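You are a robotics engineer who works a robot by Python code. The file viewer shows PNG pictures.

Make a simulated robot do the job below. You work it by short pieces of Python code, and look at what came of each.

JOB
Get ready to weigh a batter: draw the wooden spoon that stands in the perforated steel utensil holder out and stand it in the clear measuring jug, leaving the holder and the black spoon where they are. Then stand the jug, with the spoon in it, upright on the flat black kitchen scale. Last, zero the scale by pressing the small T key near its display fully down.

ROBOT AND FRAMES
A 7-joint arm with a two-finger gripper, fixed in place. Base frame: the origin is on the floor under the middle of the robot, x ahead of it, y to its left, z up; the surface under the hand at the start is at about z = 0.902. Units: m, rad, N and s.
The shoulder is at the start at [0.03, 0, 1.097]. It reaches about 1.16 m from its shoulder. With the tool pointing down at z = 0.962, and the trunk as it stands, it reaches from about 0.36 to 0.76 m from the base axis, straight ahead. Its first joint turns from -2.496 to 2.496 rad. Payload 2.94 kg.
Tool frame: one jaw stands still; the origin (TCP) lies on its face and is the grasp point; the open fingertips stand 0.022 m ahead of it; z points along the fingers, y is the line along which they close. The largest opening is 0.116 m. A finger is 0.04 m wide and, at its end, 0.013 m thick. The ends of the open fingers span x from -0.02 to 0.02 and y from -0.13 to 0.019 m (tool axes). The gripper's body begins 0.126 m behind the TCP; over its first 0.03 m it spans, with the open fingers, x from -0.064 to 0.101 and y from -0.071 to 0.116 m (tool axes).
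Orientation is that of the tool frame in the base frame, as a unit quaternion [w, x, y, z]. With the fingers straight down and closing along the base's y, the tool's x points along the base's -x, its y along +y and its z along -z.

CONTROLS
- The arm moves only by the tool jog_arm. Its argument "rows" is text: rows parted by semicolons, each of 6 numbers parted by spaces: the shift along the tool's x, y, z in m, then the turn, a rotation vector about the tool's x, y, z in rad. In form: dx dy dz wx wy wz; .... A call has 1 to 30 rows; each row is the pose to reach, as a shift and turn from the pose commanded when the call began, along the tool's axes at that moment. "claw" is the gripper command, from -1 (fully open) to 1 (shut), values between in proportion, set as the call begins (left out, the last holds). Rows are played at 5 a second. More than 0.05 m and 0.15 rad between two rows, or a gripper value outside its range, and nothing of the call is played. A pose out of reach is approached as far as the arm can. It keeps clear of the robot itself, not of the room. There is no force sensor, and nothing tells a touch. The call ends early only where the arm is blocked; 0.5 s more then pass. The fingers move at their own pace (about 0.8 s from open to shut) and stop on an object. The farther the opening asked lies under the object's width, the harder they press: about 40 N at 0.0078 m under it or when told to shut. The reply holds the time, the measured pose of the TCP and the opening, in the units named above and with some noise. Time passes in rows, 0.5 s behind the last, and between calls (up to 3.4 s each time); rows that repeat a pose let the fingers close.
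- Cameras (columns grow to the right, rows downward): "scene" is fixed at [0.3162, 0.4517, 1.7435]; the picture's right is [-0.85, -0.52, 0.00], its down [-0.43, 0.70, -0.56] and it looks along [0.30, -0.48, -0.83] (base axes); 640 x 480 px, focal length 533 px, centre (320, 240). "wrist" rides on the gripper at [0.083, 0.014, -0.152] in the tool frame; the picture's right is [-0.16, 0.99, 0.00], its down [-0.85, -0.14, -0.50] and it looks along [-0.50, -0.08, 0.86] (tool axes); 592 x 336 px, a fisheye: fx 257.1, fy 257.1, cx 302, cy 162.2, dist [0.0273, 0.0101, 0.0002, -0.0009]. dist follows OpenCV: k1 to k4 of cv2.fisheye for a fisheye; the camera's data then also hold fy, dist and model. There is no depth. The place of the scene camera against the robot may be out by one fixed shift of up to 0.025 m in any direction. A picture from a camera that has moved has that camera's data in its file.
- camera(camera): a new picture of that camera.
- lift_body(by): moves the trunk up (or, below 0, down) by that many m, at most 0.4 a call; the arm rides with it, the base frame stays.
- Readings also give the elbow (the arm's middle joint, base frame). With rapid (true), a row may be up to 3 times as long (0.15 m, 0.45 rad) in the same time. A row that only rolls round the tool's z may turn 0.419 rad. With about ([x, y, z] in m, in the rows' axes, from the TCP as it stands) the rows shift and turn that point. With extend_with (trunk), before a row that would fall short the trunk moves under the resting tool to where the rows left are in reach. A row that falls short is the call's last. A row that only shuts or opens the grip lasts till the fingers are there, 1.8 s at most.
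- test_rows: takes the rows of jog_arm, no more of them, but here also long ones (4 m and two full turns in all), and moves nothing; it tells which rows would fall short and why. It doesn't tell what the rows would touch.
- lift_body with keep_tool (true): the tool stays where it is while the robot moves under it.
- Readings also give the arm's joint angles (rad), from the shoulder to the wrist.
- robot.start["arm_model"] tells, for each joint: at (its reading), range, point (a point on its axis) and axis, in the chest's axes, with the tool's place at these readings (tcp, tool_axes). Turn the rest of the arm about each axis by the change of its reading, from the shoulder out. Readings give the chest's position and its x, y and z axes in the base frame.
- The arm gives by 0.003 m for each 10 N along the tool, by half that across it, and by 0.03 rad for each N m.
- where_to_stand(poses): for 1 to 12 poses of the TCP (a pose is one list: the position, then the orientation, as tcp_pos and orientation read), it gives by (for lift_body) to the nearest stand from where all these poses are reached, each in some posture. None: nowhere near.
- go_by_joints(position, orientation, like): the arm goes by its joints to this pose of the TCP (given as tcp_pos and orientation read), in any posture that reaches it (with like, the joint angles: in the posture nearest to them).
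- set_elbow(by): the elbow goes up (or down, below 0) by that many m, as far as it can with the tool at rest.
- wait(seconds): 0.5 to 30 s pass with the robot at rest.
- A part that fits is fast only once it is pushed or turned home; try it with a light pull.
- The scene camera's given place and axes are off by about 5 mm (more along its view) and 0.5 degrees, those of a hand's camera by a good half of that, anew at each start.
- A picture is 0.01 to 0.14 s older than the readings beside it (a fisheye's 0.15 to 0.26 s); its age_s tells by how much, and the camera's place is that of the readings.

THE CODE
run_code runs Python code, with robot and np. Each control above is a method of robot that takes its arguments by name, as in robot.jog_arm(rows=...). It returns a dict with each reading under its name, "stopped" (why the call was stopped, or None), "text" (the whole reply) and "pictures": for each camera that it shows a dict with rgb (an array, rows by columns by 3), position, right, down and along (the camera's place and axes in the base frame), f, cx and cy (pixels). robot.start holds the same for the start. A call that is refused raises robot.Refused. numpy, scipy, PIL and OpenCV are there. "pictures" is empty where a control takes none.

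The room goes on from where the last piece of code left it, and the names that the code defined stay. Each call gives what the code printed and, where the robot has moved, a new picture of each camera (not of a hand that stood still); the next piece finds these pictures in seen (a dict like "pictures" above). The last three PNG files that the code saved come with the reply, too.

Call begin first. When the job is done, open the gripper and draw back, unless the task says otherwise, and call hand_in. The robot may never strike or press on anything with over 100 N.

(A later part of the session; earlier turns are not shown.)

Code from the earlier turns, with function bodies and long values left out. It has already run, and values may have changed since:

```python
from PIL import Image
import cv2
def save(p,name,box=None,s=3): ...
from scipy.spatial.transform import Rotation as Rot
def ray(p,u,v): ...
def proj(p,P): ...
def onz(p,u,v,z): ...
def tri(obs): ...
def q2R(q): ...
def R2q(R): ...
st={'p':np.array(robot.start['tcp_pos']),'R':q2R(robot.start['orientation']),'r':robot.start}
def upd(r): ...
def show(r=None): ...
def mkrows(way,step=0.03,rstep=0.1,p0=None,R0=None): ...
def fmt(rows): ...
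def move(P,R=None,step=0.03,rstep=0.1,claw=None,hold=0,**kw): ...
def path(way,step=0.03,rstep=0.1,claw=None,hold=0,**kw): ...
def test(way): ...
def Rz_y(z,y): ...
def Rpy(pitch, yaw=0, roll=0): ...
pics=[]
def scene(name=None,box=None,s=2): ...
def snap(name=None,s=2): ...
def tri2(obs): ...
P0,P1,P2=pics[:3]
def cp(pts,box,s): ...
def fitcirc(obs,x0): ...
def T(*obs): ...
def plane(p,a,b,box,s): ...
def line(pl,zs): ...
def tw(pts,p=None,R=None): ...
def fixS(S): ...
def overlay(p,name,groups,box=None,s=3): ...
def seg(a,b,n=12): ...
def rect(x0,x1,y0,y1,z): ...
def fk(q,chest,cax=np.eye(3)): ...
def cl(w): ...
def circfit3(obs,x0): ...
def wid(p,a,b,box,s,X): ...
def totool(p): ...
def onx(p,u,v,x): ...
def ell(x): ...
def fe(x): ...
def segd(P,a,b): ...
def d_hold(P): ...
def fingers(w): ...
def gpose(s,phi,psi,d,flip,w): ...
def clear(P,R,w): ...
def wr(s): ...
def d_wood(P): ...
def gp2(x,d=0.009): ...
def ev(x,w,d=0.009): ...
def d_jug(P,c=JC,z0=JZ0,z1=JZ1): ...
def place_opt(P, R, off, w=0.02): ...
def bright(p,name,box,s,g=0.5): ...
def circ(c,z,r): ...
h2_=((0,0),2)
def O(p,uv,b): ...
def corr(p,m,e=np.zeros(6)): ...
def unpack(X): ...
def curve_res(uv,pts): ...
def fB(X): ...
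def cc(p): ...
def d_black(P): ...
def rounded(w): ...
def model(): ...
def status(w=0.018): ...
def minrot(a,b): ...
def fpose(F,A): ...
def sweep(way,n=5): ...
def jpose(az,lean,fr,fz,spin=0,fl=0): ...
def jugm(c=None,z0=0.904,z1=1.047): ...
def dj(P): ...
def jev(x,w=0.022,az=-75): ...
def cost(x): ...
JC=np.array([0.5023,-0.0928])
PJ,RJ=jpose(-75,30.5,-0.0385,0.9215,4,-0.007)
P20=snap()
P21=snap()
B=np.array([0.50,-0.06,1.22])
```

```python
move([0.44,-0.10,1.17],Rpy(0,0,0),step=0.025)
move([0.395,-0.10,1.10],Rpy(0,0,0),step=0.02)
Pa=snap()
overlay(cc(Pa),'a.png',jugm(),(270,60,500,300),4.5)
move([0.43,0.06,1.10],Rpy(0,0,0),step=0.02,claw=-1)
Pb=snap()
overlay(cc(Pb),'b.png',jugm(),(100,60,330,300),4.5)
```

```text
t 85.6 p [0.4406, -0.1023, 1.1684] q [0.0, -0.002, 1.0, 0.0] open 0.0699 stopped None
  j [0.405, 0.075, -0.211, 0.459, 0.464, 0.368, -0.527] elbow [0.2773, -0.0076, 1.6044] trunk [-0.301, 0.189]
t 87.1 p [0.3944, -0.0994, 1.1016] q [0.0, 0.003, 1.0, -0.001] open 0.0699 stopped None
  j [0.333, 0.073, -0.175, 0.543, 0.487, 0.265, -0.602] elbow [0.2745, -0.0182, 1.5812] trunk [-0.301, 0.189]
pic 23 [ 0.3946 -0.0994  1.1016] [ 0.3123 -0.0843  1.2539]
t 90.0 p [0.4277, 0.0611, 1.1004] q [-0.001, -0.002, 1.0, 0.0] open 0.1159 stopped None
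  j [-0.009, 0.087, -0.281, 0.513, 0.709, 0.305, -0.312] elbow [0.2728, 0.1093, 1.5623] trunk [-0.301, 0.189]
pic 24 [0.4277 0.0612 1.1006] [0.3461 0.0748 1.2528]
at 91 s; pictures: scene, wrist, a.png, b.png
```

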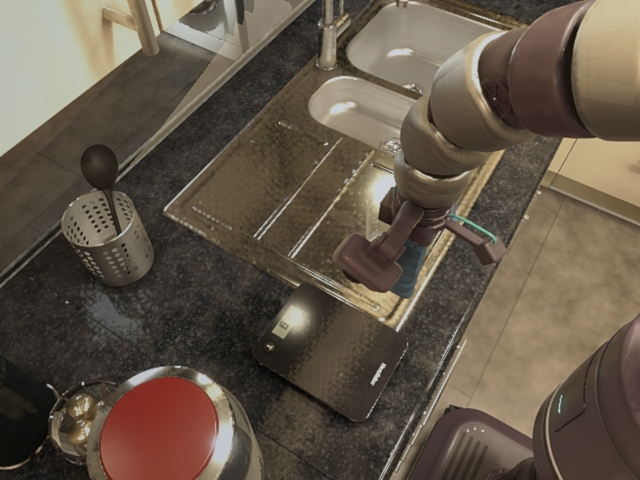

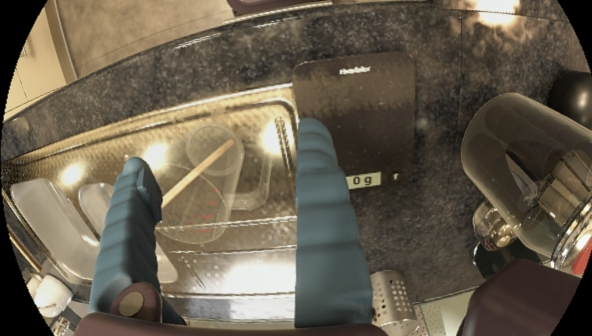

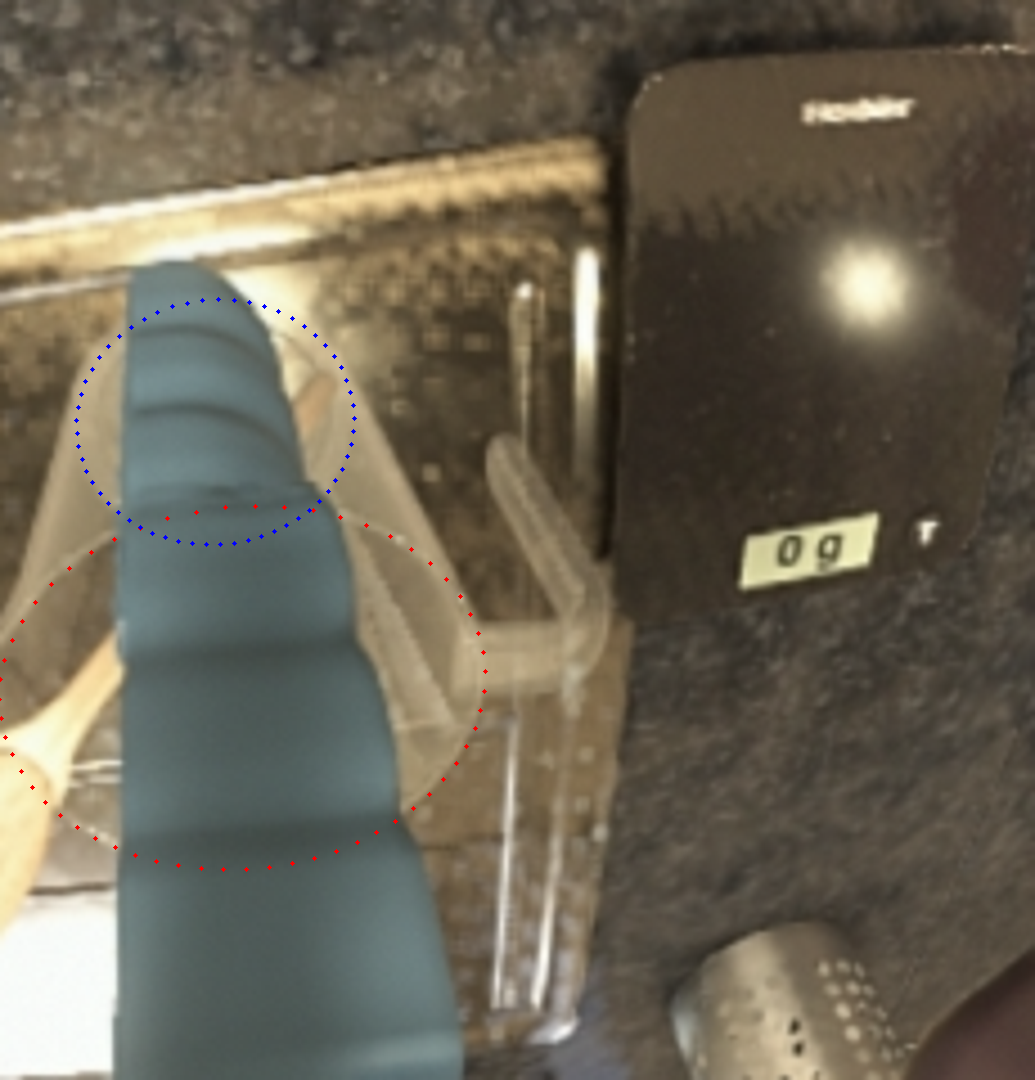

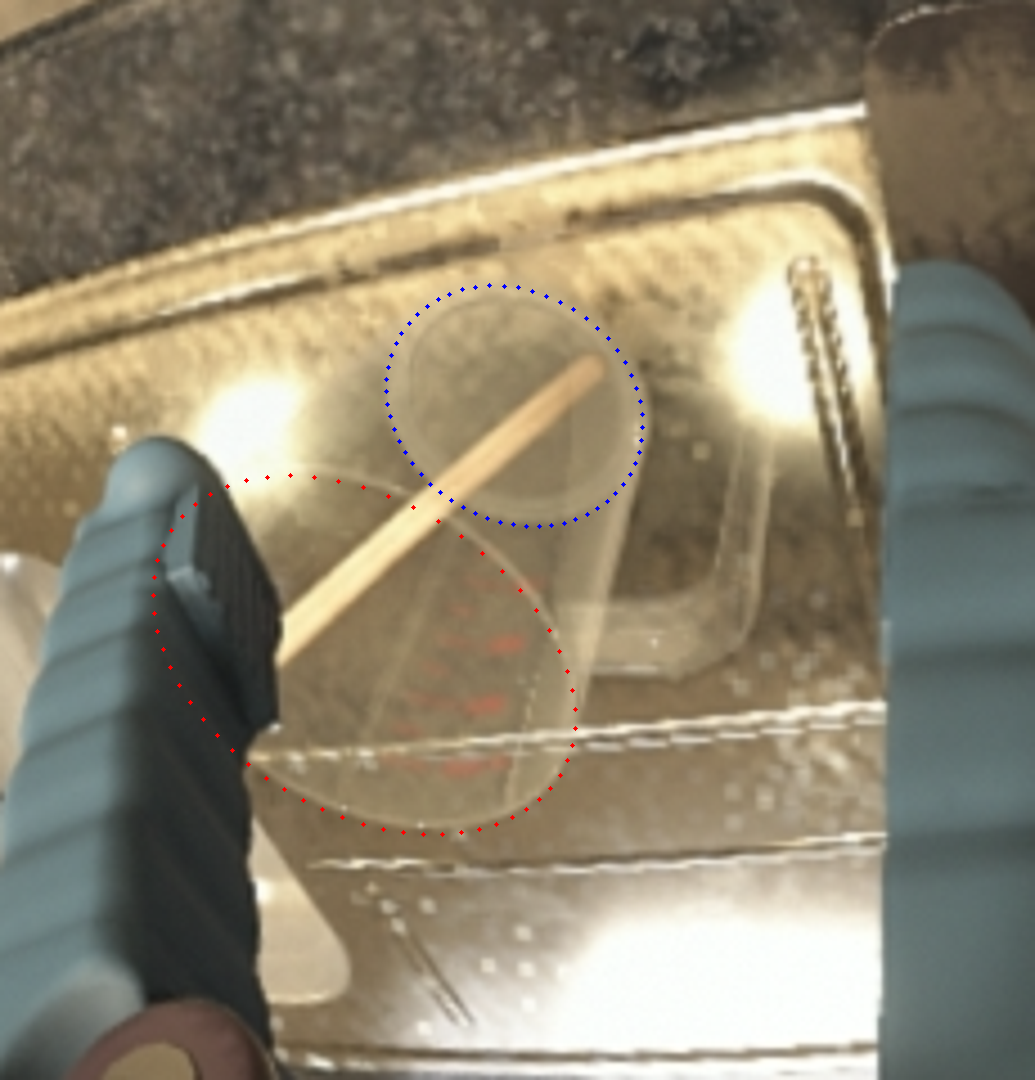

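```python
ba=((270,60),4.5);bb=((100,60),4.5);b21=((120,60),3.5)
def TC(*obs): return tri([(cc(p),)+cp([uv],box,s)[0] for p,uv,box,s in obs])
print('root',TC((Pa,(458,660),*ba),(Pb,(560,635),*bb),(P21,(462,745),*b21),(P20,(488,745),*b21),(P0,(695,422),(280,40),6)))
print('strap outer',TC((Pa,(570,660),*ba),(Pb,(685,640),*bb),(P0,(800,425),(280,40),6)))
print('low end',TC((Pa,(505,450),*ba),(P21,(525,870),*b21),(P20,(540,862),*b21),(Pb,(755,430),*bb)))
for z in(1.03,1.04):
    print(z)
    for p,uvs,b in[(Pa,[(490,625),(560,622),(490,697),(560,692),(610,620)],ba),(Pb,[(600,598),(680,595),(600,675),(680,678)],bb),(P21,[(395,750),(360,850),(505,790),(478,870),(400,915)],b21),(P20,[(420,760),(380,860),(528,790),(500,860)],b21)]:
        print([np.round(onz(cc(p),u,v,z)[:2],4).tolist() for u,v in cp(uvs,*b)])
```

```text
root (array([ 0.5078, -0.0377,  1.0344]), [0.0005, 0.0022, 0.0014, 0.0013, 0.0007])
strap outer (array([ 0.513 , -0.0085,  1.0325]), [0.0019, 0.0006, 0.0021])
low end (array([0.5157, 0.002 , 0.9287]), [0.0025, 0.0043, 0.0027, 0.0056])
1.03
[[0.501, -0.0283], [0.5039, -0.0096], [0.5259, -0.0281], [0.5285, -0.0085], [0.5061, 0.0042]]
[[0.4989, -0.0266], [0.5008, -0.0062], [0.523, -0.0345], [0.5267, -0.0135]]
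[[0.5235, -0.0322], [0.5255, -0.0114], [0.5008, -0.0311], [0.5022, -0.0153], [0.5146, -0.002]]
[[0.5236, -0.0299], [0.5265, -0.0073], [0.5004, -0.0306], [0.5024, -0.0155]]
1.04
[[0.4925, -0.0307], [0.4953, -0.0129], [0.5163, -0.0306], [0.5188, -0.0118], [0.4974, 0.0003]]
[[0.492, -0.022], [0.4939, -0.0025], [0.515, -0.0295], [0.5185, -0.0095]]
[[0.5191, -0.0335], [0.521, -0.014], [0.4978, -0.0325], [0.4991, -0.0176], [0.5108, -0.0052]]
[[0.5196, -0.0312], [0.5223, -0.0099], [0.4977, -0.0318], [0.4996, -0.0176]]
at 91 s; pictures: none, as the robot has not moved
```

```python
def hframe(az):
    e=np.array([np.cos(np.radians(az)),np.sin(np.radians(az)),0]);return e,Rz_y([0,0,-1],np.cross([0,0,-1],-e))
eh,RH=hframe(83);print(RH)
HP=np.r_[JC,0]+eh*0.085
PH=HP+RH[:,1]*0.0125+[0,0,1.037];print(PH)
test([(PH+[0,0,0.10],RH),(PH,RH)])
move([0.46,0.05,1.14],Rpy(0,45,0),claw=cl(0.05))
move(PH+[0,0,0.06],RH,step=0.02)
Pc=snap()
def handm(c=None,az=83,dz=0):
    c=JC if c is None else c;e,R=hframe(az);o=np.r_[c,1.037+dz];l=R[:,1]*0.0105
    return [(np.vstack([seg(o+e*0.058+l,o+e*0.096+l,8),seg(o+e*0.058-l,o+e*0.096-l,8),seg(o+e*.096+l,o+e*.096-l,5)]),(0,255,0))]
overlay(cc(Pc),'a.png',jugm()+handm(),(180,0,420,220),4.5)
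```

```text
[[-0.1219 -0.9925  0.    ]
 [-0.9925  0.1219  0.    ]
 [-0.      0.     -1.    ]]
[ 0.5003 -0.0069  1.037 ]
every row is in reach
t 92.6 p [0.459, 0.05, 1.1391] q [0.0, -0.384, 0.923, 0.0] open 0.05 stopped None
  j [-0.005, 0.099, -0.157, 0.468, 0.358, 0.33, -0.89] elbow [0.2841, 0.0708, 1.5928] trunk [-0.301, 0.189]
t 94.4 p [0.5002, -0.0082, 1.0985] q [-0.002, -0.662, 0.75, -0.001] open 0.05 stopped None
  j [0.03, 0.154, -0.023, 0.443, 0.047, 0.302, -1.484] elbow [0.3374, 0.0017, 1.5646] trunk [-0.301, 0.189]
pic 25 [ 0.5004 -0.008   1.0986] [ 0.4785 -0.0869  1.2508]
at 95 s; pictures: scene, wrist, a.png
```

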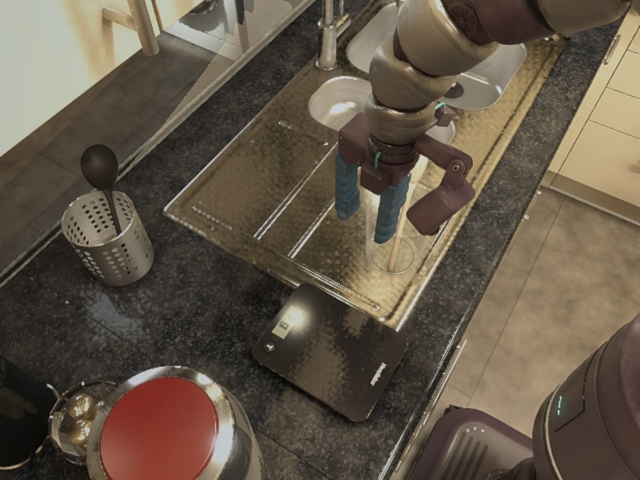

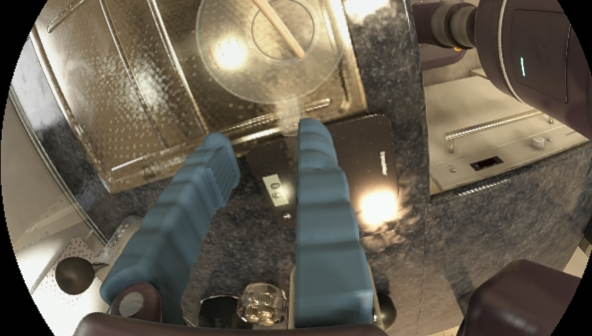

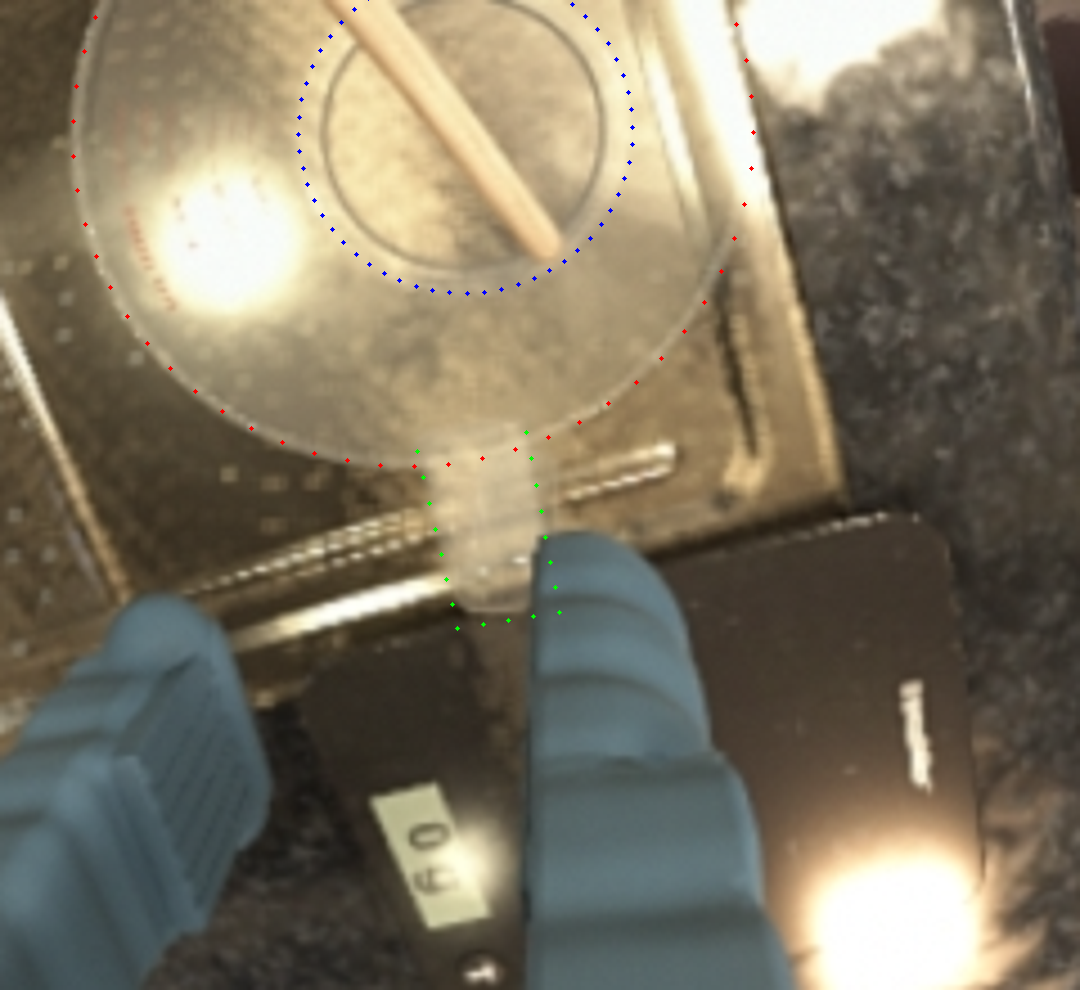

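```python
PH=np.r_[JC,0]+eh*0.0835+RH[:,1]*0.0135+[0,0,1.036]
path([(PH+[0,0,0.035],RH),(PH,RH)],step=0.007,claw=cl(0.04))
Pd=snap()
overlay(cc(Pd),'a.png',jugm()+handm(),(180,0,420,220),4.5)
print(st['R'].T@(np.r_[JC,1.037]+eh*0.085-st['p']))
```

```text
t 97.3 p [0.5019, -0.0055, 1.0604] q [0.002, -0.664, 0.748, -0.007] open 0.0403 stopped stopped in row 9: the arm was blocked; the commanded pose is now the measured one
  j [0.021, 0.171, -0.021, 0.461, 0.042, 0.257, -1.482] elbow [0.3535, 0.0013, 1.5394] trunk [-0.3, 0.19]
t: 97.3
tcp_pos: [0.5019, -0.0055, 1.0604]
orientation: [0.002, -0.664, 0.748, -0.007]
opening: 0.0403
joint angles: [0.021, 0.171, -0.021, 0.461, 0.042, 0.257, -1.482]
elbow: [0.3535, 0.0013, 1.5394]
joints allow a turn about the tool's z of: [4.887, -1.92]
trunk travel left (down, up): [-0.3, 0.19]
chest position: [0.0017, 0.0014, 1.2063]
chest axes: [[1.0, -0.0002, -0.0014], [0.0002, 1.0, -0.0002], [0.0014, 0.0002, 1.0]]
stopped in row 9: the arm was blocked; the commanded pose is now the measured one
pic 26 [ 0.5014 -0.005   1.0608] [ 0.4771 -0.0847  1.2131]
[ 0.002  -0.0113  0.0239]
at 98 s; pictures: scene, wrist, a.png
```

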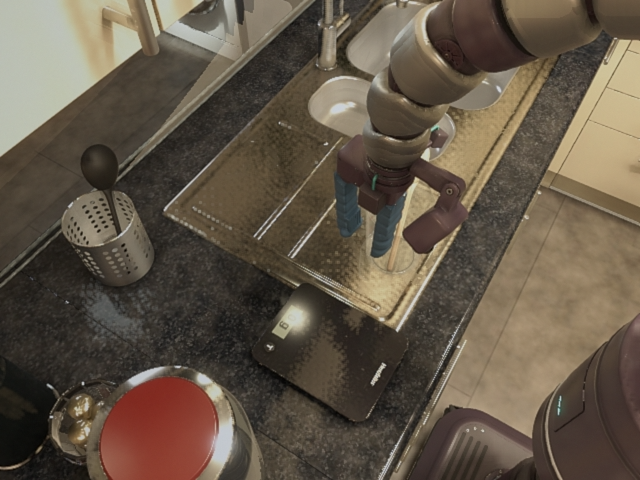

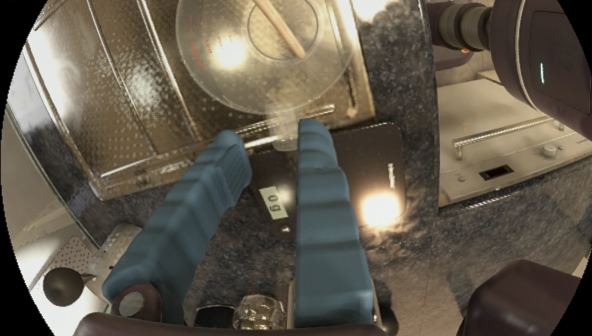

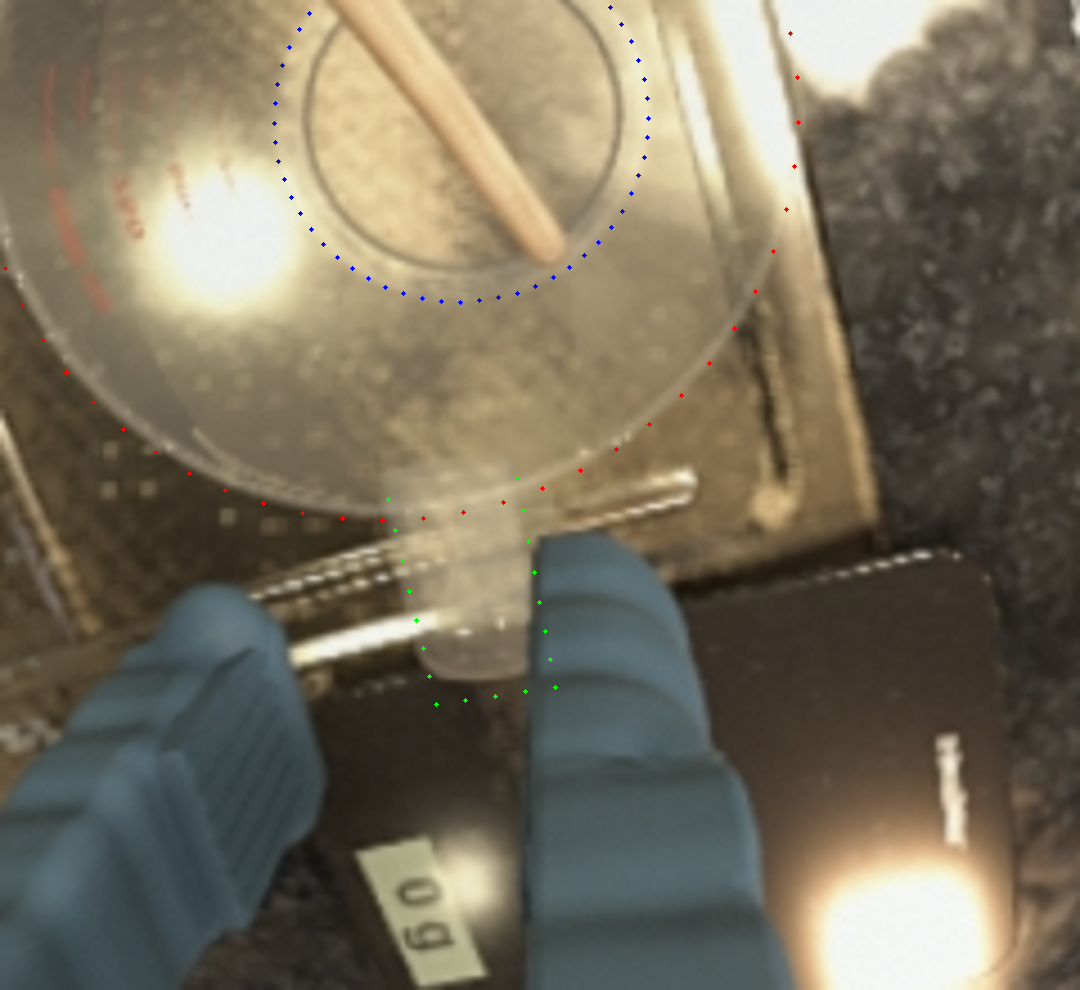

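```python
move(st['p']+[0,0,0.01],RH,step=0.005)
PH2=np.r_[JC,0]+eh*0.086+RH[:,1]*0.019+[0,0,1.036]
move(PH2+[0,0,0.034],RH,step=0.004,claw=cl(0.046))
def hst(): print('   handle in tool',st['R'].T@(np.r_[JC,1.037]+eh*0.085-st['p']))
hst()
for z in(1.062,1.056,1.050):
    r=move(np.r_[PH2[:2],z],RH,step=0.003);hst()
    if r['stopped'] or st['p'][2]>z+0.0025: print('not following');break
Pd=snap()
overlay(cc(Pd),'a.png',jugm()+handm(),(180,0,420,220),4.5)
```

```text
t 99.3 p [0.5016, -0.0041, 1.0707] q [0.003, -0.664, 0.748, -0.002] open 0.0403 stopped None
  j [0.021, 0.166, -0.014, 0.457, 0.037, 0.271, -1.484] elbow [0.3494, 0.0008, 1.5476] trunk [-0.3, 0.19]
t 100.0 p [0.493, -0.0046, 1.0681] q [-0.001, -0.66, 0.751, 0.001] open 0.0462 stopped None
  j [0.021, 0.162, -0.016, 0.464, 0.037, 0.267, -1.473] elbow [0.3456, 0.0025, 1.5516] trunk [-0.3, 0.19]
   handle in tool [ 0.0013 -0.0201  0.031 ]
t 101.2 p [0.4943, -0.0062, 1.0626] q [-0.002, -0.664, 0.748, 0.001] open 0.0462 stopped None
  j [0.021, 0.168, -0.012, 0.463, 0.03, 0.264, -1.482] elbow [0.3527, -0.0023, 1.5423] trunk [-0.3, 0.19]
   handle in tool [-0.     -0.0186  0.0255]
t 102.1 p [0.4952, -0.0052, 1.056] q [0.002, -0.664, 0.748, 0.0] open 0.0462 stopped None
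  j [0.019, 0.169, -0.009, 0.468, 0.028, 0.253, -1.482] elbow [0.354, -0.0005, 1.541] trunk [-0.3, 0.19]
   handle in tool [ 0.0012 -0.0177  0.019 ]
t 103.0 p [0.4924, -0.0062, 1.0504] q [0.001, -0.66, 0.752, 0.002] open 0.0462 stopped None
  j [0.021, 0.173, -0.009, 0.471, 0.028, 0.246, -1.473] elbow [0.3528, -0.0023, 1.5374] trunk [-0.3, 0.19]
   handle in tool [-0.0004 -0.0204  0.0134]
pic 27 [ 0.4921 -0.0062  1.0506] [ 0.4691 -0.087   1.203 ]
at 104 s; pictures: scene, wrist, a.png
```

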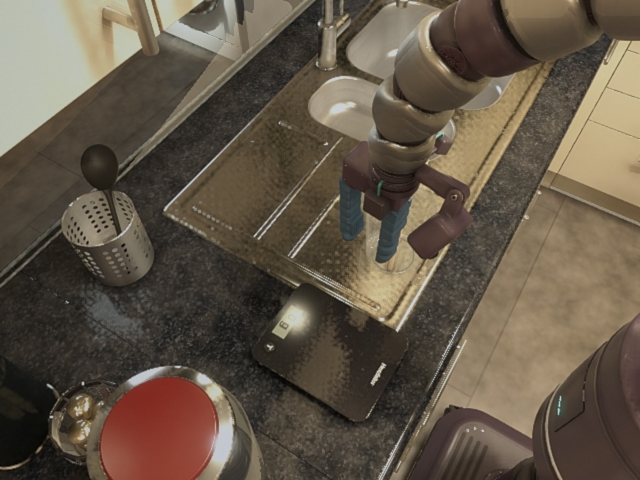

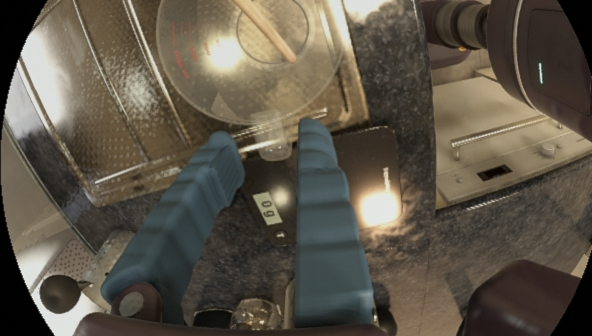

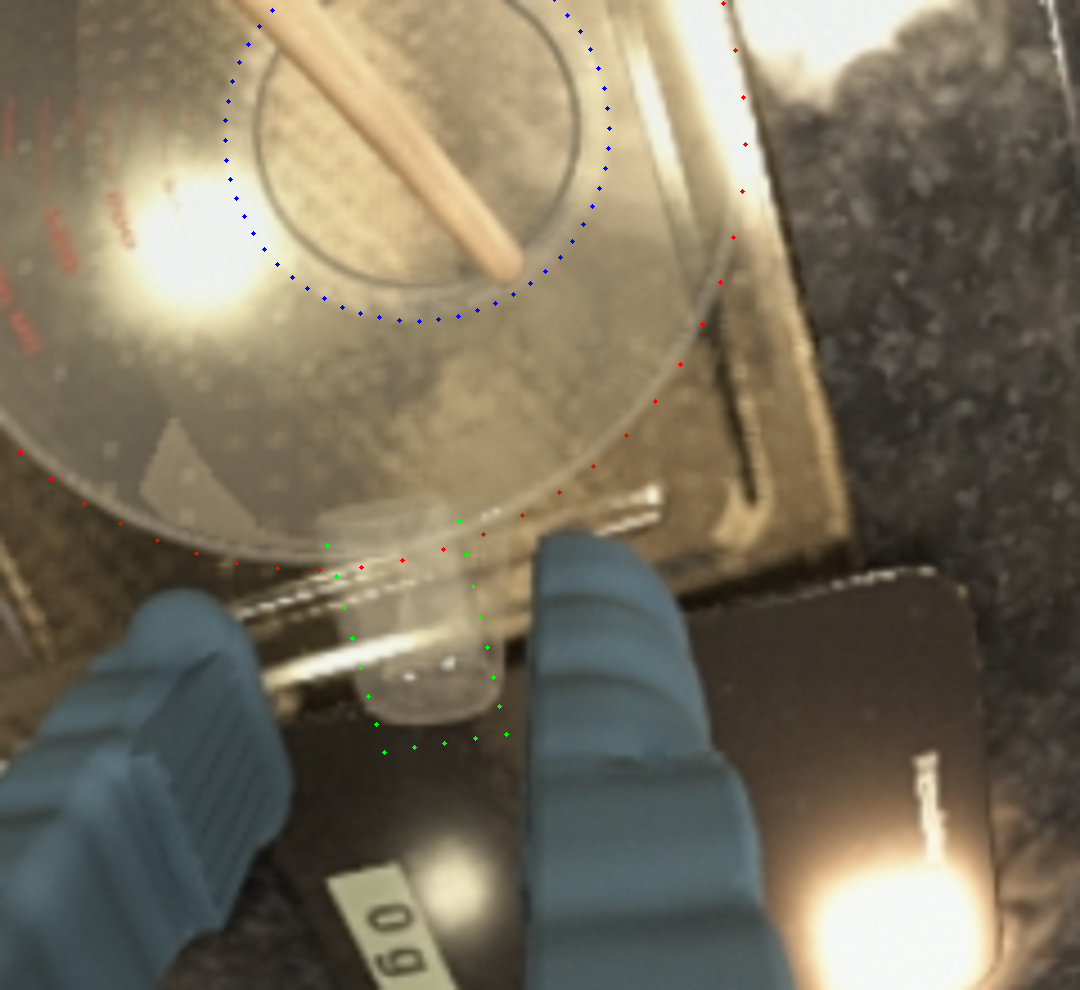

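```python
def rel(d,n=3,claw=None,hold=0):
    d=st['R'].T@np.array(d,float)
    rows=[np.r_[d*(i+1)/n,0,0,0] for i in range(n)];rows+=[rows[-1]]*hold
    kw={} if claw is None else {'claw':claw}
    r=upd(robot.jog_arm(rows=fmt(rows),**kw));show(r)
    if r['stopped']:print(r['text'])
    return r
JC=JC+np.array([0.0005,-0.0013])
r=rel([0,0,-0.014]-eh*0.002,5);hst()
if not r['stopped']:
    gap=-(st['R'].T@(np.r_[JC,1.037]+eh*0.085-st['p']))[1]-0.0115
    print(gap)
    rel(-RH[:,1]*gap,4,claw=cl(0.032));hst()
Pd=snap()
overlay(cc(Pd),'a.png',jugm()+handm(),(180,0,420,220),4.5)
```

```text
t 104.8 p [0.4934, -0.0073, 1.0357] q [0.001, -0.661, 0.75, 0.002] open 0.0462 stopped None
  j [0.021, 0.182, -0.007, 0.475, 0.021, 0.232, -1.473] elbow [0.3619, -0.0042, 1.5261] trunk [-0.3, 0.19]
   handle in tool [-0.0001 -0.0199 -0.0013]
0.00840586607075524
t 105.8 p [0.5004, -0.0083, 1.0376] q [0.0, -0.66, 0.751, 0.002] open 0.032 stopped None
  j [0.024, 0.187, -0.005, 0.464, 0.017, 0.241, -1.475] elbow [0.3681, -0.0048, 1.5287] trunk [-0.3, 0.19]
   handle in tool [-0.0002 -0.0128  0.0006]
pic 28 [ 0.5004 -0.0082  1.0378] [ 0.4761 -0.0898  1.1883]
at 106 s; pictures: scene, wrist, a.png
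```

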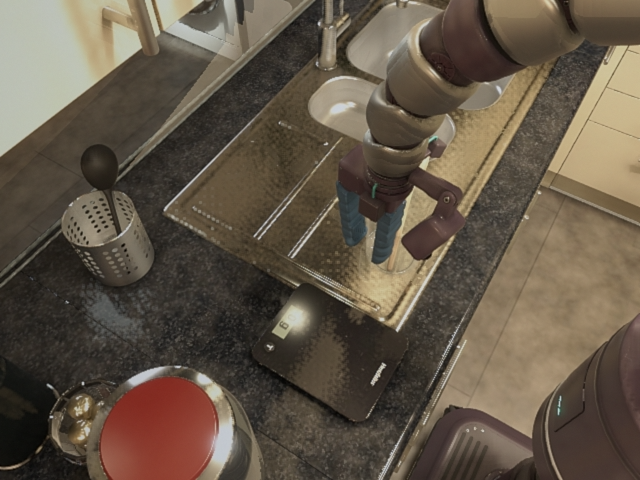

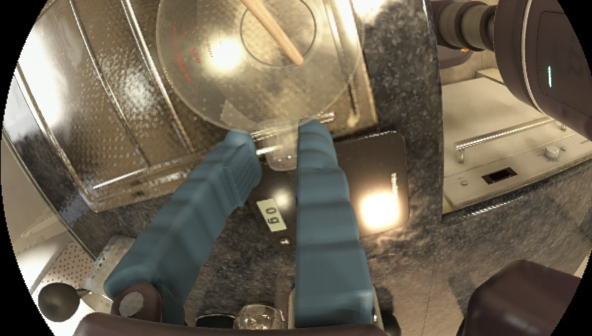

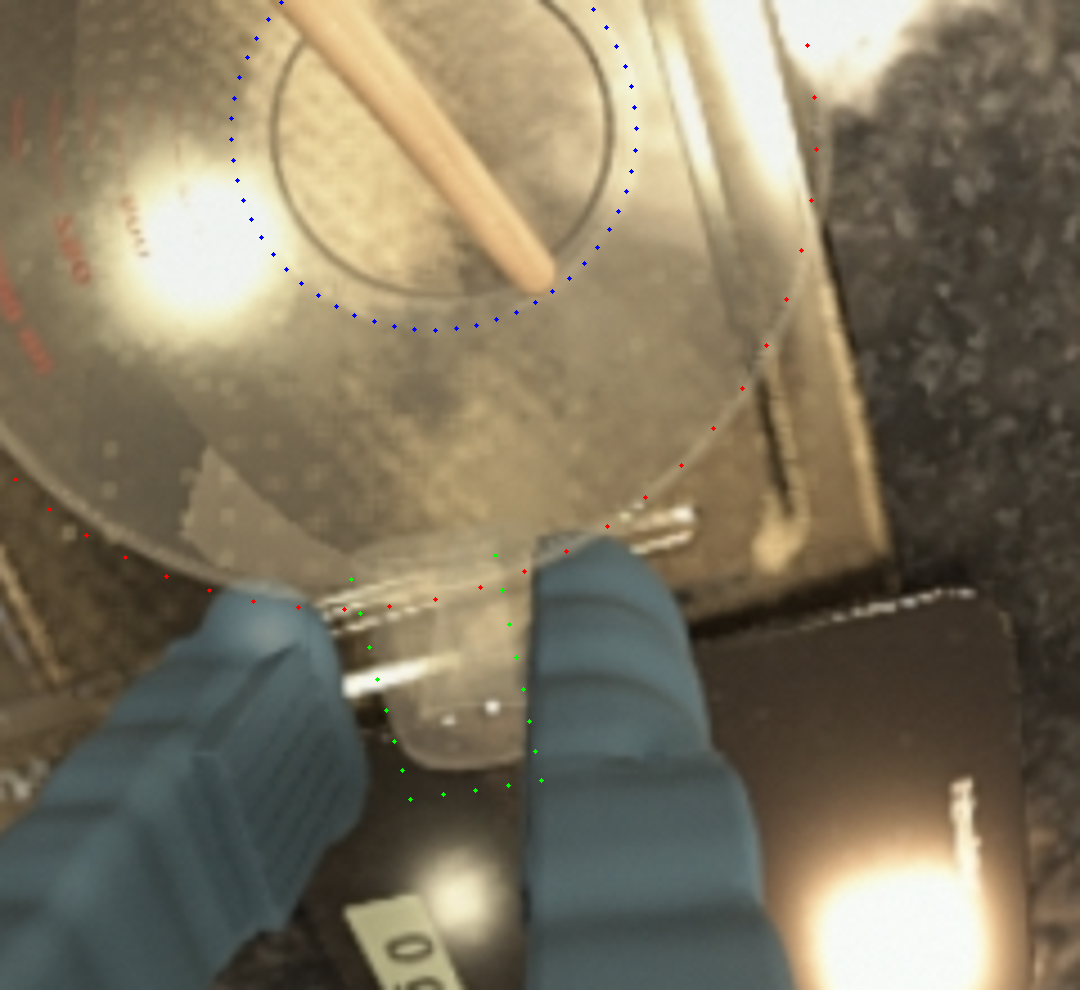

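```python
rel([0,0,0],2,claw=cl(0.024))
rel([0,0,0],4,claw=1)
Pe=snap()
overlay(cc(Pe),'a.png',jugm()+handm(),(130,0,420,220),3.6)
Pj0,Rj0=st['p'].copy(),st['R'].copy()
rel([0,0,0.012],4)
Pf=snap()
d=st['p']-Pj0
overlay(cc(Pf),'b.png',jugm(JC+d[:2],0.904+d[2],1.047+d[2])+handm(JC+d[:2],83,d[2]),(130,0,420,220),3.6)
```

```text
t 107.1 p [0.5014, -0.0079, 1.0375] q [0.0, -0.66, 0.751, 0.003] open 0.0239 stopped None
  j [0.023, 0.187, -0.005, 0.464, 0.017, 0.241, -1.473] elbow [0.3681, -0.0048, 1.5287] trunk [-0.3, 0.19]
t 108.5 p [0.5012, -0.0081, 1.0372] q [-0.001, -0.66, 0.751, 0.004] open 0.0218 stopped None
  j [0.023, 0.188, -0.003, 0.464, 0.016, 0.243, -1.473] elbow [0.3675, -0.0047, 1.5243] trunk [-0.3, 0.19]
pic 29 [ 0.5012 -0.0081  1.0372] [ 0.4775 -0.0905  1.1887]
t 110.2 p [0.5009, -0.0065, 1.0488] q [0.0, -0.661, 0.751, 0.002] open 0.0218 stopped None
  j [0.021, 0.18, -0.003, 0.461, 0.012, 0.251, -1.47] elbow [0.3578, -0.0054, 1.5333] trunk [-0.3, 0.19]
pic 30 [ 0.5009 -0.0067  1.0487] [ 0.4775 -0.0894  1.2016]
at 111 s; pictures: scene, wrist, a.png, b.png
```

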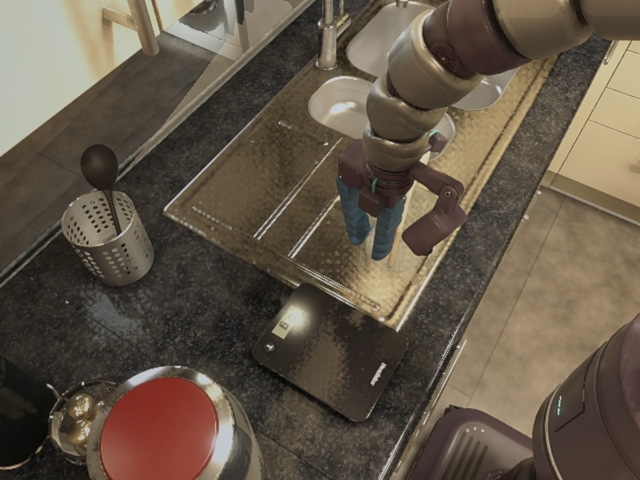

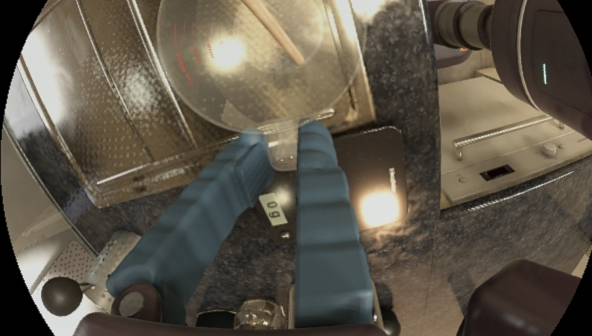

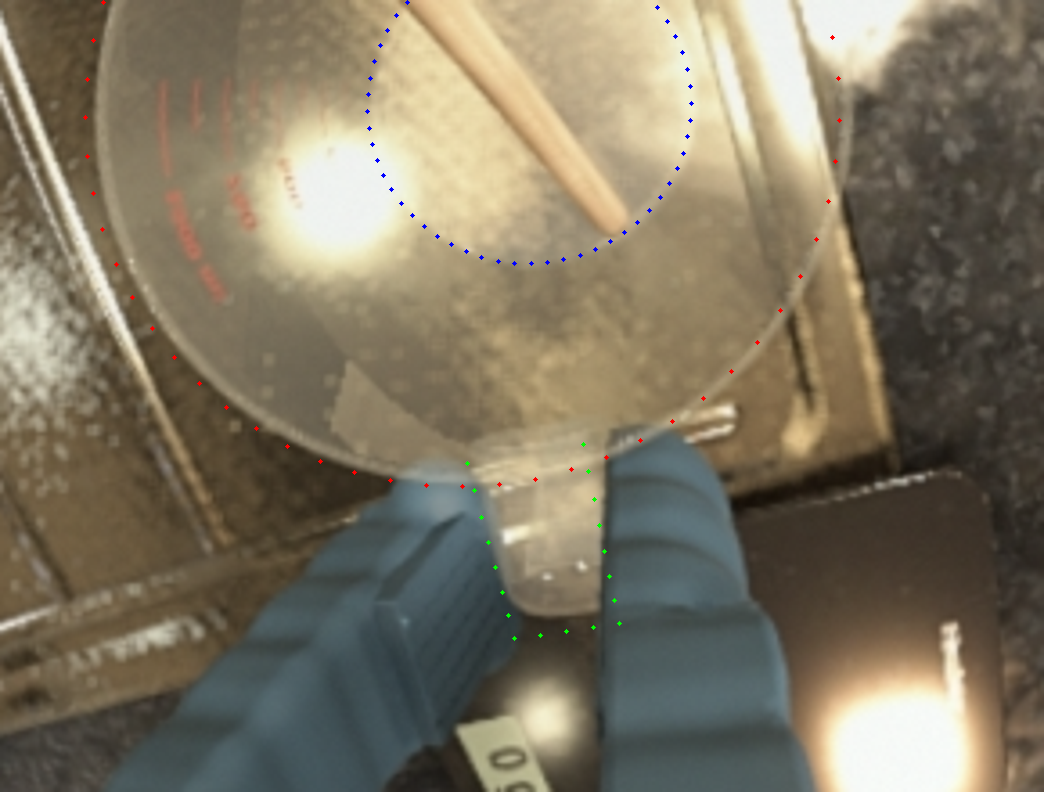

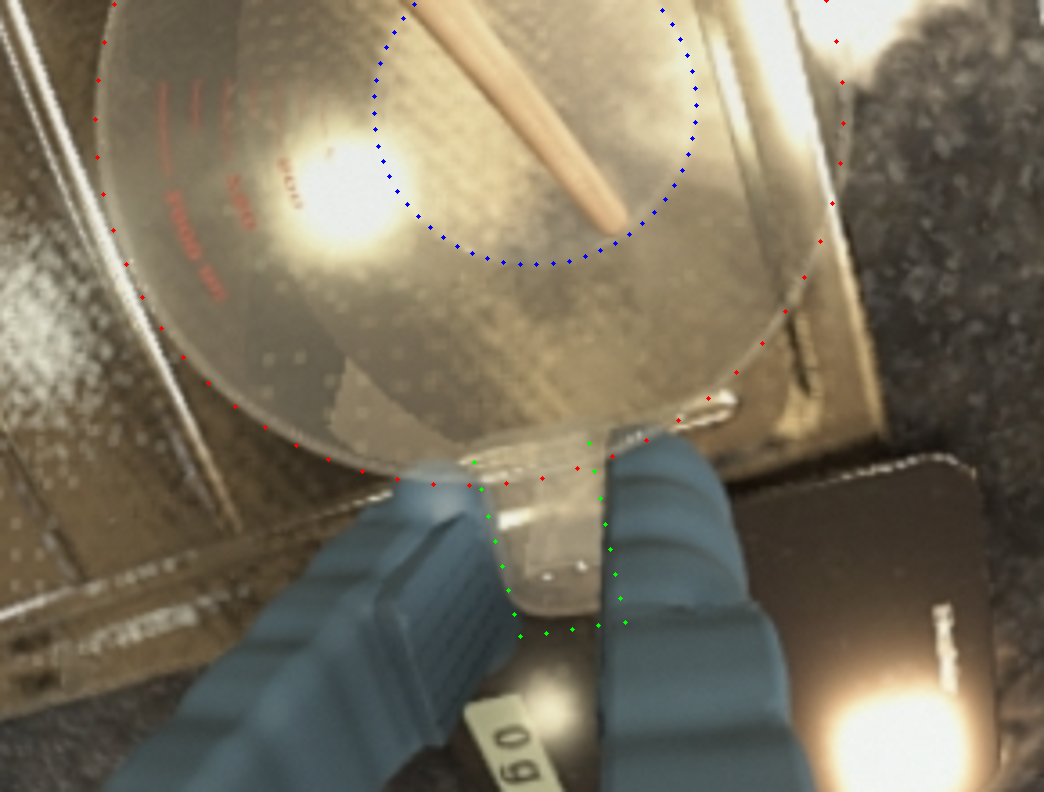

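```python
for p,uvs,b in[(Pf,[(975,470),(940,455),(1000,600),(735,495)],((130,0),3.6)),(Pa,[(640,90),(800,52),(1020,48),(622,400),(618,600)],ba),(P1,[(630,15),(800,5),(818,120),(815,235),(780,250),(670,262),(622,120)],h2_),(P2,[(545,55),(570,70),(680,60),(780,35),(788,10)],h2_)]:
    print([np.round(onz(cc(p),u,v,0.92)[:2],4).tolist() for u,v in cp(uvs,*b)])
JT=Rj0.T@(np.r_[JC+[-0.001,0],0.8975]-Pj0);print('jug base in tool',JT)
TG=np.array([0.487,0.134])
Rt=Rot.from_euler('z',10,degrees=True).as_matrix()@Rj0
def tpose(c,z,R): return np.r_[c,z]-R@JT
wayc=[(st['p']+[0,0,0.048],Rj0),(tpose(TG,0.957,Rt),Rt)]
test(wayc+[(tpose(TG,0.92,Rt),Rt)])
path(wayc[:1],step=0.01)
path(wayc[1:],step=0.012,rstep=0.03)
Pg_=snap('a.png')
scene('b.png',(230,180,470,440),4)
```

```text
[[0.3931, 0.0591], [0.4049, 0.0501], [0.3886, 0.1152], [0.4765, 0.0454]]
[[0.3989, 0.053], [0.3909, 0.1092], [0.3932, 0.1998], [0.5055, 0.0472], [0.5925, 0.0501]]
[[0.3916, 0.0688], [0.3954, 0.2086], [0.4947, 0.218], [0.6026, 0.2137], [0.6136, 0.1785], [0.611, 0.0736], [0.4764, 0.0492]]
[[0.5934, 0.0543], [0.6078, 0.0688], [0.6123, 0.1449], [0.5997, 0.2169], [0.5814, 0.2224]]
jug base in tool [ 0.0857 -0.0127  0.1393]
every row is in reach
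t 112.1 p [0.5012, -0.0085, 1.096] q [-0.001, -0.66, 0.751, 0.003] open 0.0218 stopped None
  j [0.03, 0.157, -0.014, 0.442, 0.035, 0.302, -1.48] elbow [0.3421, -0.0047, 1.562] trunk [-0.3, 0.19]
t 116.6 p [0.4714, 0.2204, 1.096] q [0.002, 0.723, -0.69, -0.007] open 0.0218 stopped None
  j [-0.372, 0.173, -0.096, 0.414, 0.215, 0.325, -1.272] elbow [0.3143, 0.1555, 1.5562] trunk [-0.3, 0.19]
pic 31 [0.4714 0.2203 1.0958] [0.4637 0.1351 1.249 ]
at 117 s; pictures: scene, wrist, a.png, b.png
```

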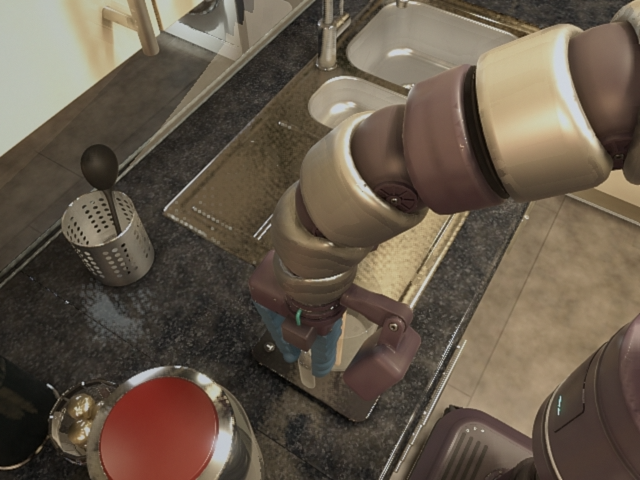

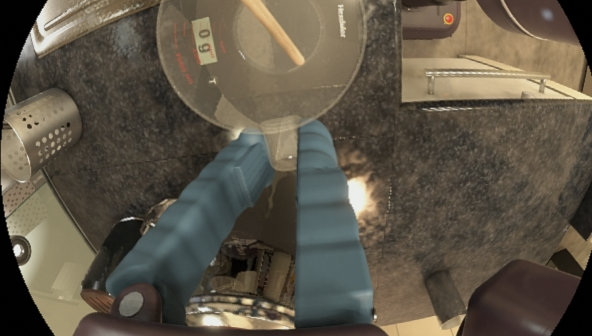

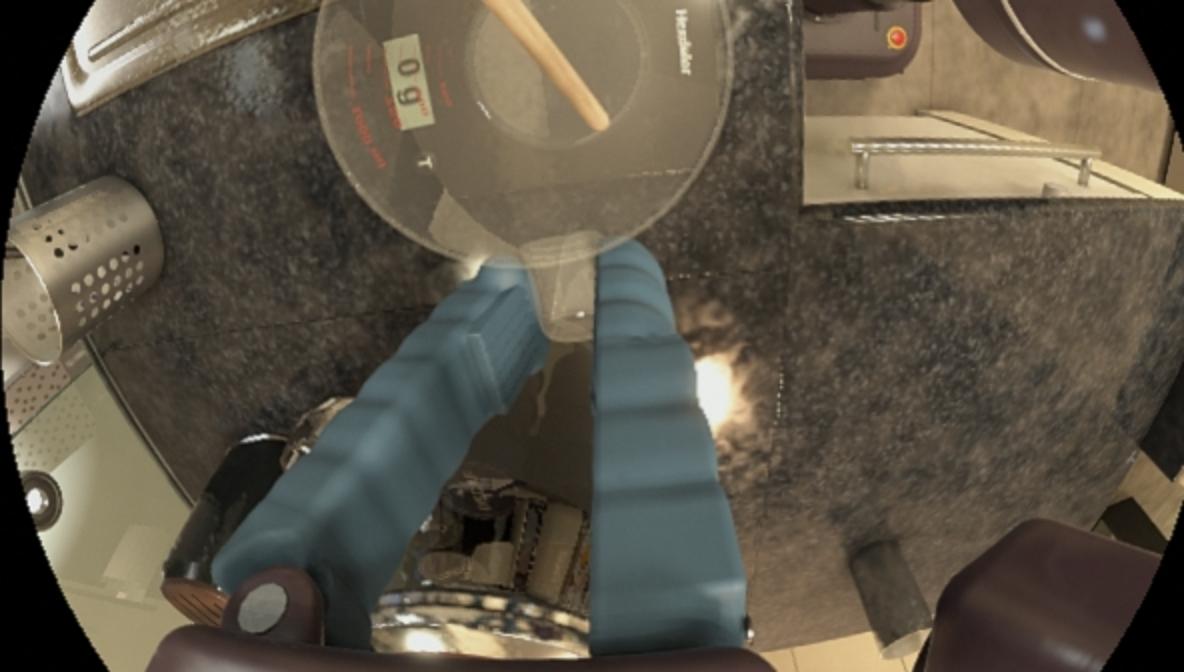

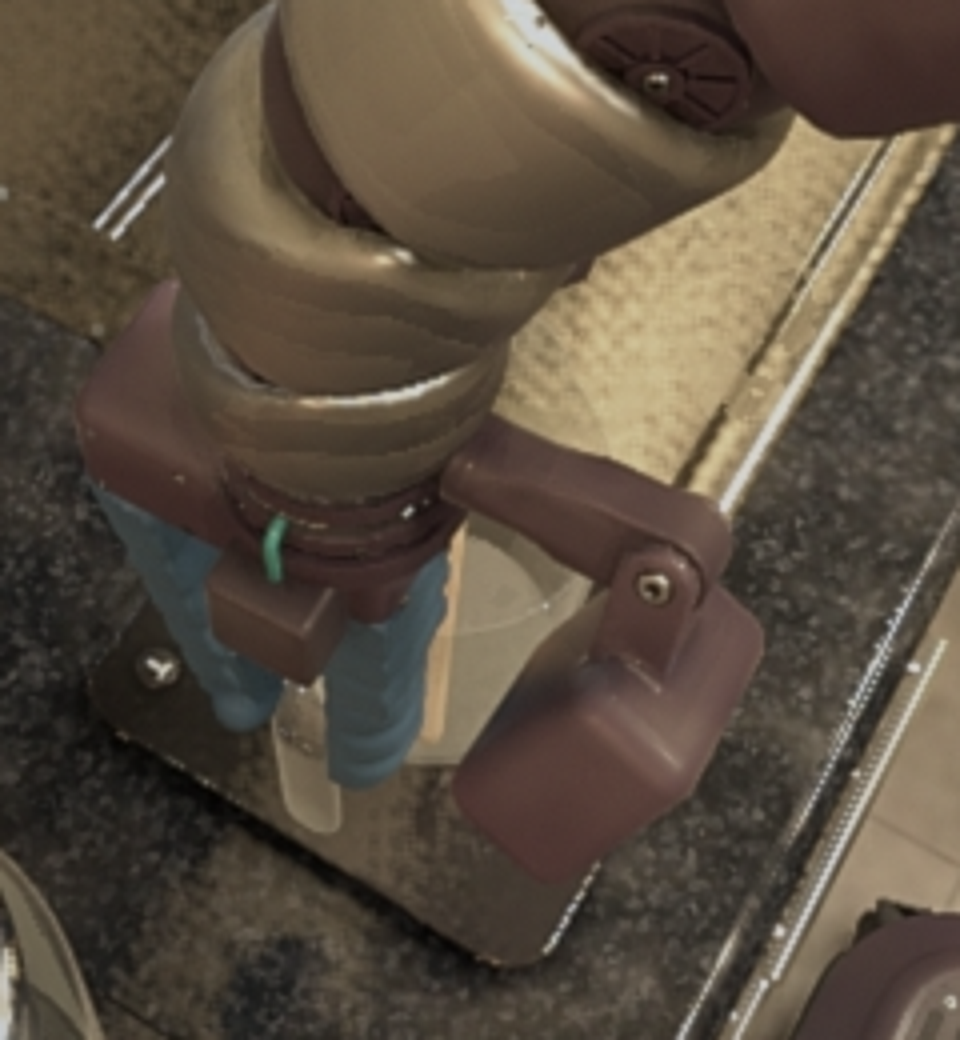

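```python
def disp(p,X=np.array([0.589,0.136,0.92]),w=0.05):
    # rectified view of the display and key
    c=cc(p);n=240;xs=np.linspace(-0.025,0.025,120);ys=np.linspace(-0.04,0.075,276)
    G=np.array([[X[0]+a,X[1]+b,X[2]] for a in xs for b in ys]);uv=proj(c,G).reshape(120,276,2).astype(np.float32)
    return cv2.remap(p['rgb'],uv[...,0],uv[...,1],cv2.INTER_CUBIC)
def basez(): return (st['p']+st['R']@JT)
ims=[]
rel([0,0,0.9275-basez()[2]],6);print(basez());ims.append(disp(snap()))
for i in range(3):
    rel([0,0,-0.002],2);print(basez());ims.append(disp(snap()))
Image.fromarray(np.vstack(ims)).resize((552,960)).save('a.png')
```

```text
t 119.4 p [0.4717, 0.2187, 1.0699] q [0.003, 0.723, -0.691, -0.004] open 0.0218 stopped None
  j [-0.37, 0.185, -0.105, 0.426, 0.237, 0.297, -1.286] elbow [0.3217, 0.164, 1.5358] trunk [-0.3, 0.19]
[0.4868 0.1338 0.9304]
pic 32 [0.4717 0.2188 1.0698] [0.4628 0.1354 1.2208]
t 120.9 p [0.4711, 0.2201, 1.0661] q [0.003, 0.723, -0.691, -0.004] open 0.0218 stopped None
  j [-0.374, 0.187, -0.105, 0.426, 0.237, 0.295, -1.285] elbow [0.323, 0.1663, 1.5375] trunk [-0.3, 0.19]
[0.4862 0.1352 0.9266]
pic 33 [0.4715 0.2204 1.0659] [0.4631 0.1354 1.2188]
t 122.2 p [0.4716, 0.22, 1.0639] q [0.003, 0.723, -0.691, -0.004] open 0.0218 stopped None
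  j [-0.374, 0.188, -0.105, 0.426, 0.237, 0.293, -1.283] elbow [0.3288, 0.1682, 1.5336] trunk [-0.3, 0.19]
[0.4867 0.1351 0.9244]
pic 34 [0.4715 0.22   1.0641] [0.4638 0.1368 1.217 ]
t 123.5 p [0.4703, 0.2188, 1.0617] q [0.003, 0.723, -0.691, -0.004] open 0.021 stopped None
  j [-0.374, 0.19, -0.103, 0.428, 0.236, 0.291, -1.285] elbow [0.3277, 0.1671, 1.5325] trunk [-0.3, 0.19]
[0.4854 0.1339 0.9222]
pic 35 [0.4701 0.2188 1.0618] [0.4638 0.1351 1.215 ]
at 124 s; pictures: scene, wrist, a.png
```

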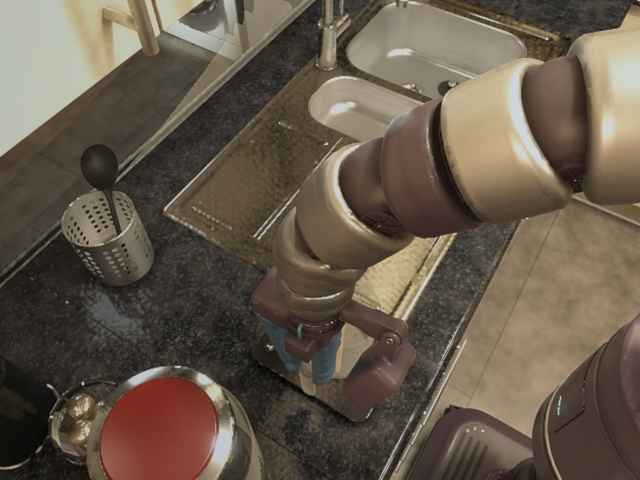

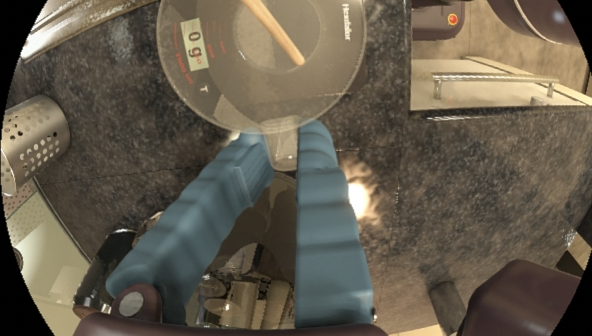

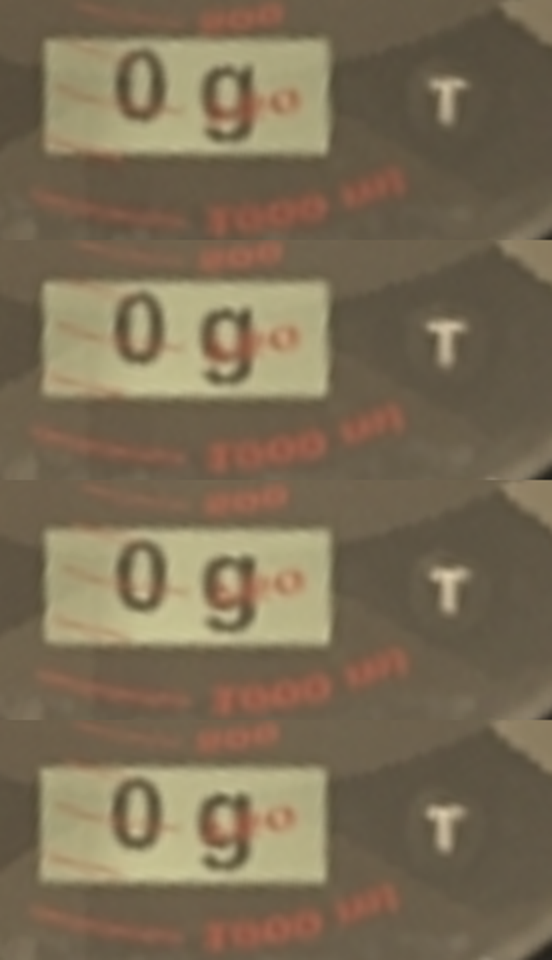

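```python
ims=[];crops=[pics[-1]['rgb'][0:140,150:380]]
for i in range(2):
    rel([0,0,-0.002],2);print(basez());p=snap();ims.append(disp(p));crops.append(p['rgb'][0:140,150:380])
Image.fromarray(np.vstack(ims)).resize((552,480)).save('a.png')
Image.fromarray(np.vstack(crops)).resize((690,1260),Image.BICUBIC).save('b.png')
```

```text
t 124.6 p [0.4711, 0.2193, 1.0593] q [0.004, 0.723, -0.691, -0.004] open 0.0216 stopped None
  j [-0.375, 0.192, -0.105, 0.428, 0.236, 0.29, -1.285] elbow [0.3284, 0.1673, 1.5334] trunk [-0.3, 0.19]
[0.4861 0.1342 0.9199]
pic 36 [0.471  0.2192 1.0594] [0.4624 0.1358 1.2128]
t 125.7 p [0.4719, 0.22, 1.0584] q [0.003, 0.723, -0.691, -0.004] open 0.0216 stopped None
  j [-0.375, 0.192, -0.103, 0.428, 0.236, 0.288, -1.283] elbow [0.3265, 0.1677, 1.531] trunk [-0.3, 0.19]
[0.487  0.1351 0.9189]
pic 37 [0.4718 0.22   1.0585] [0.4636 0.1369 1.2115]
at 126 s; pictures: scene, wrist, a.png, b.png
```

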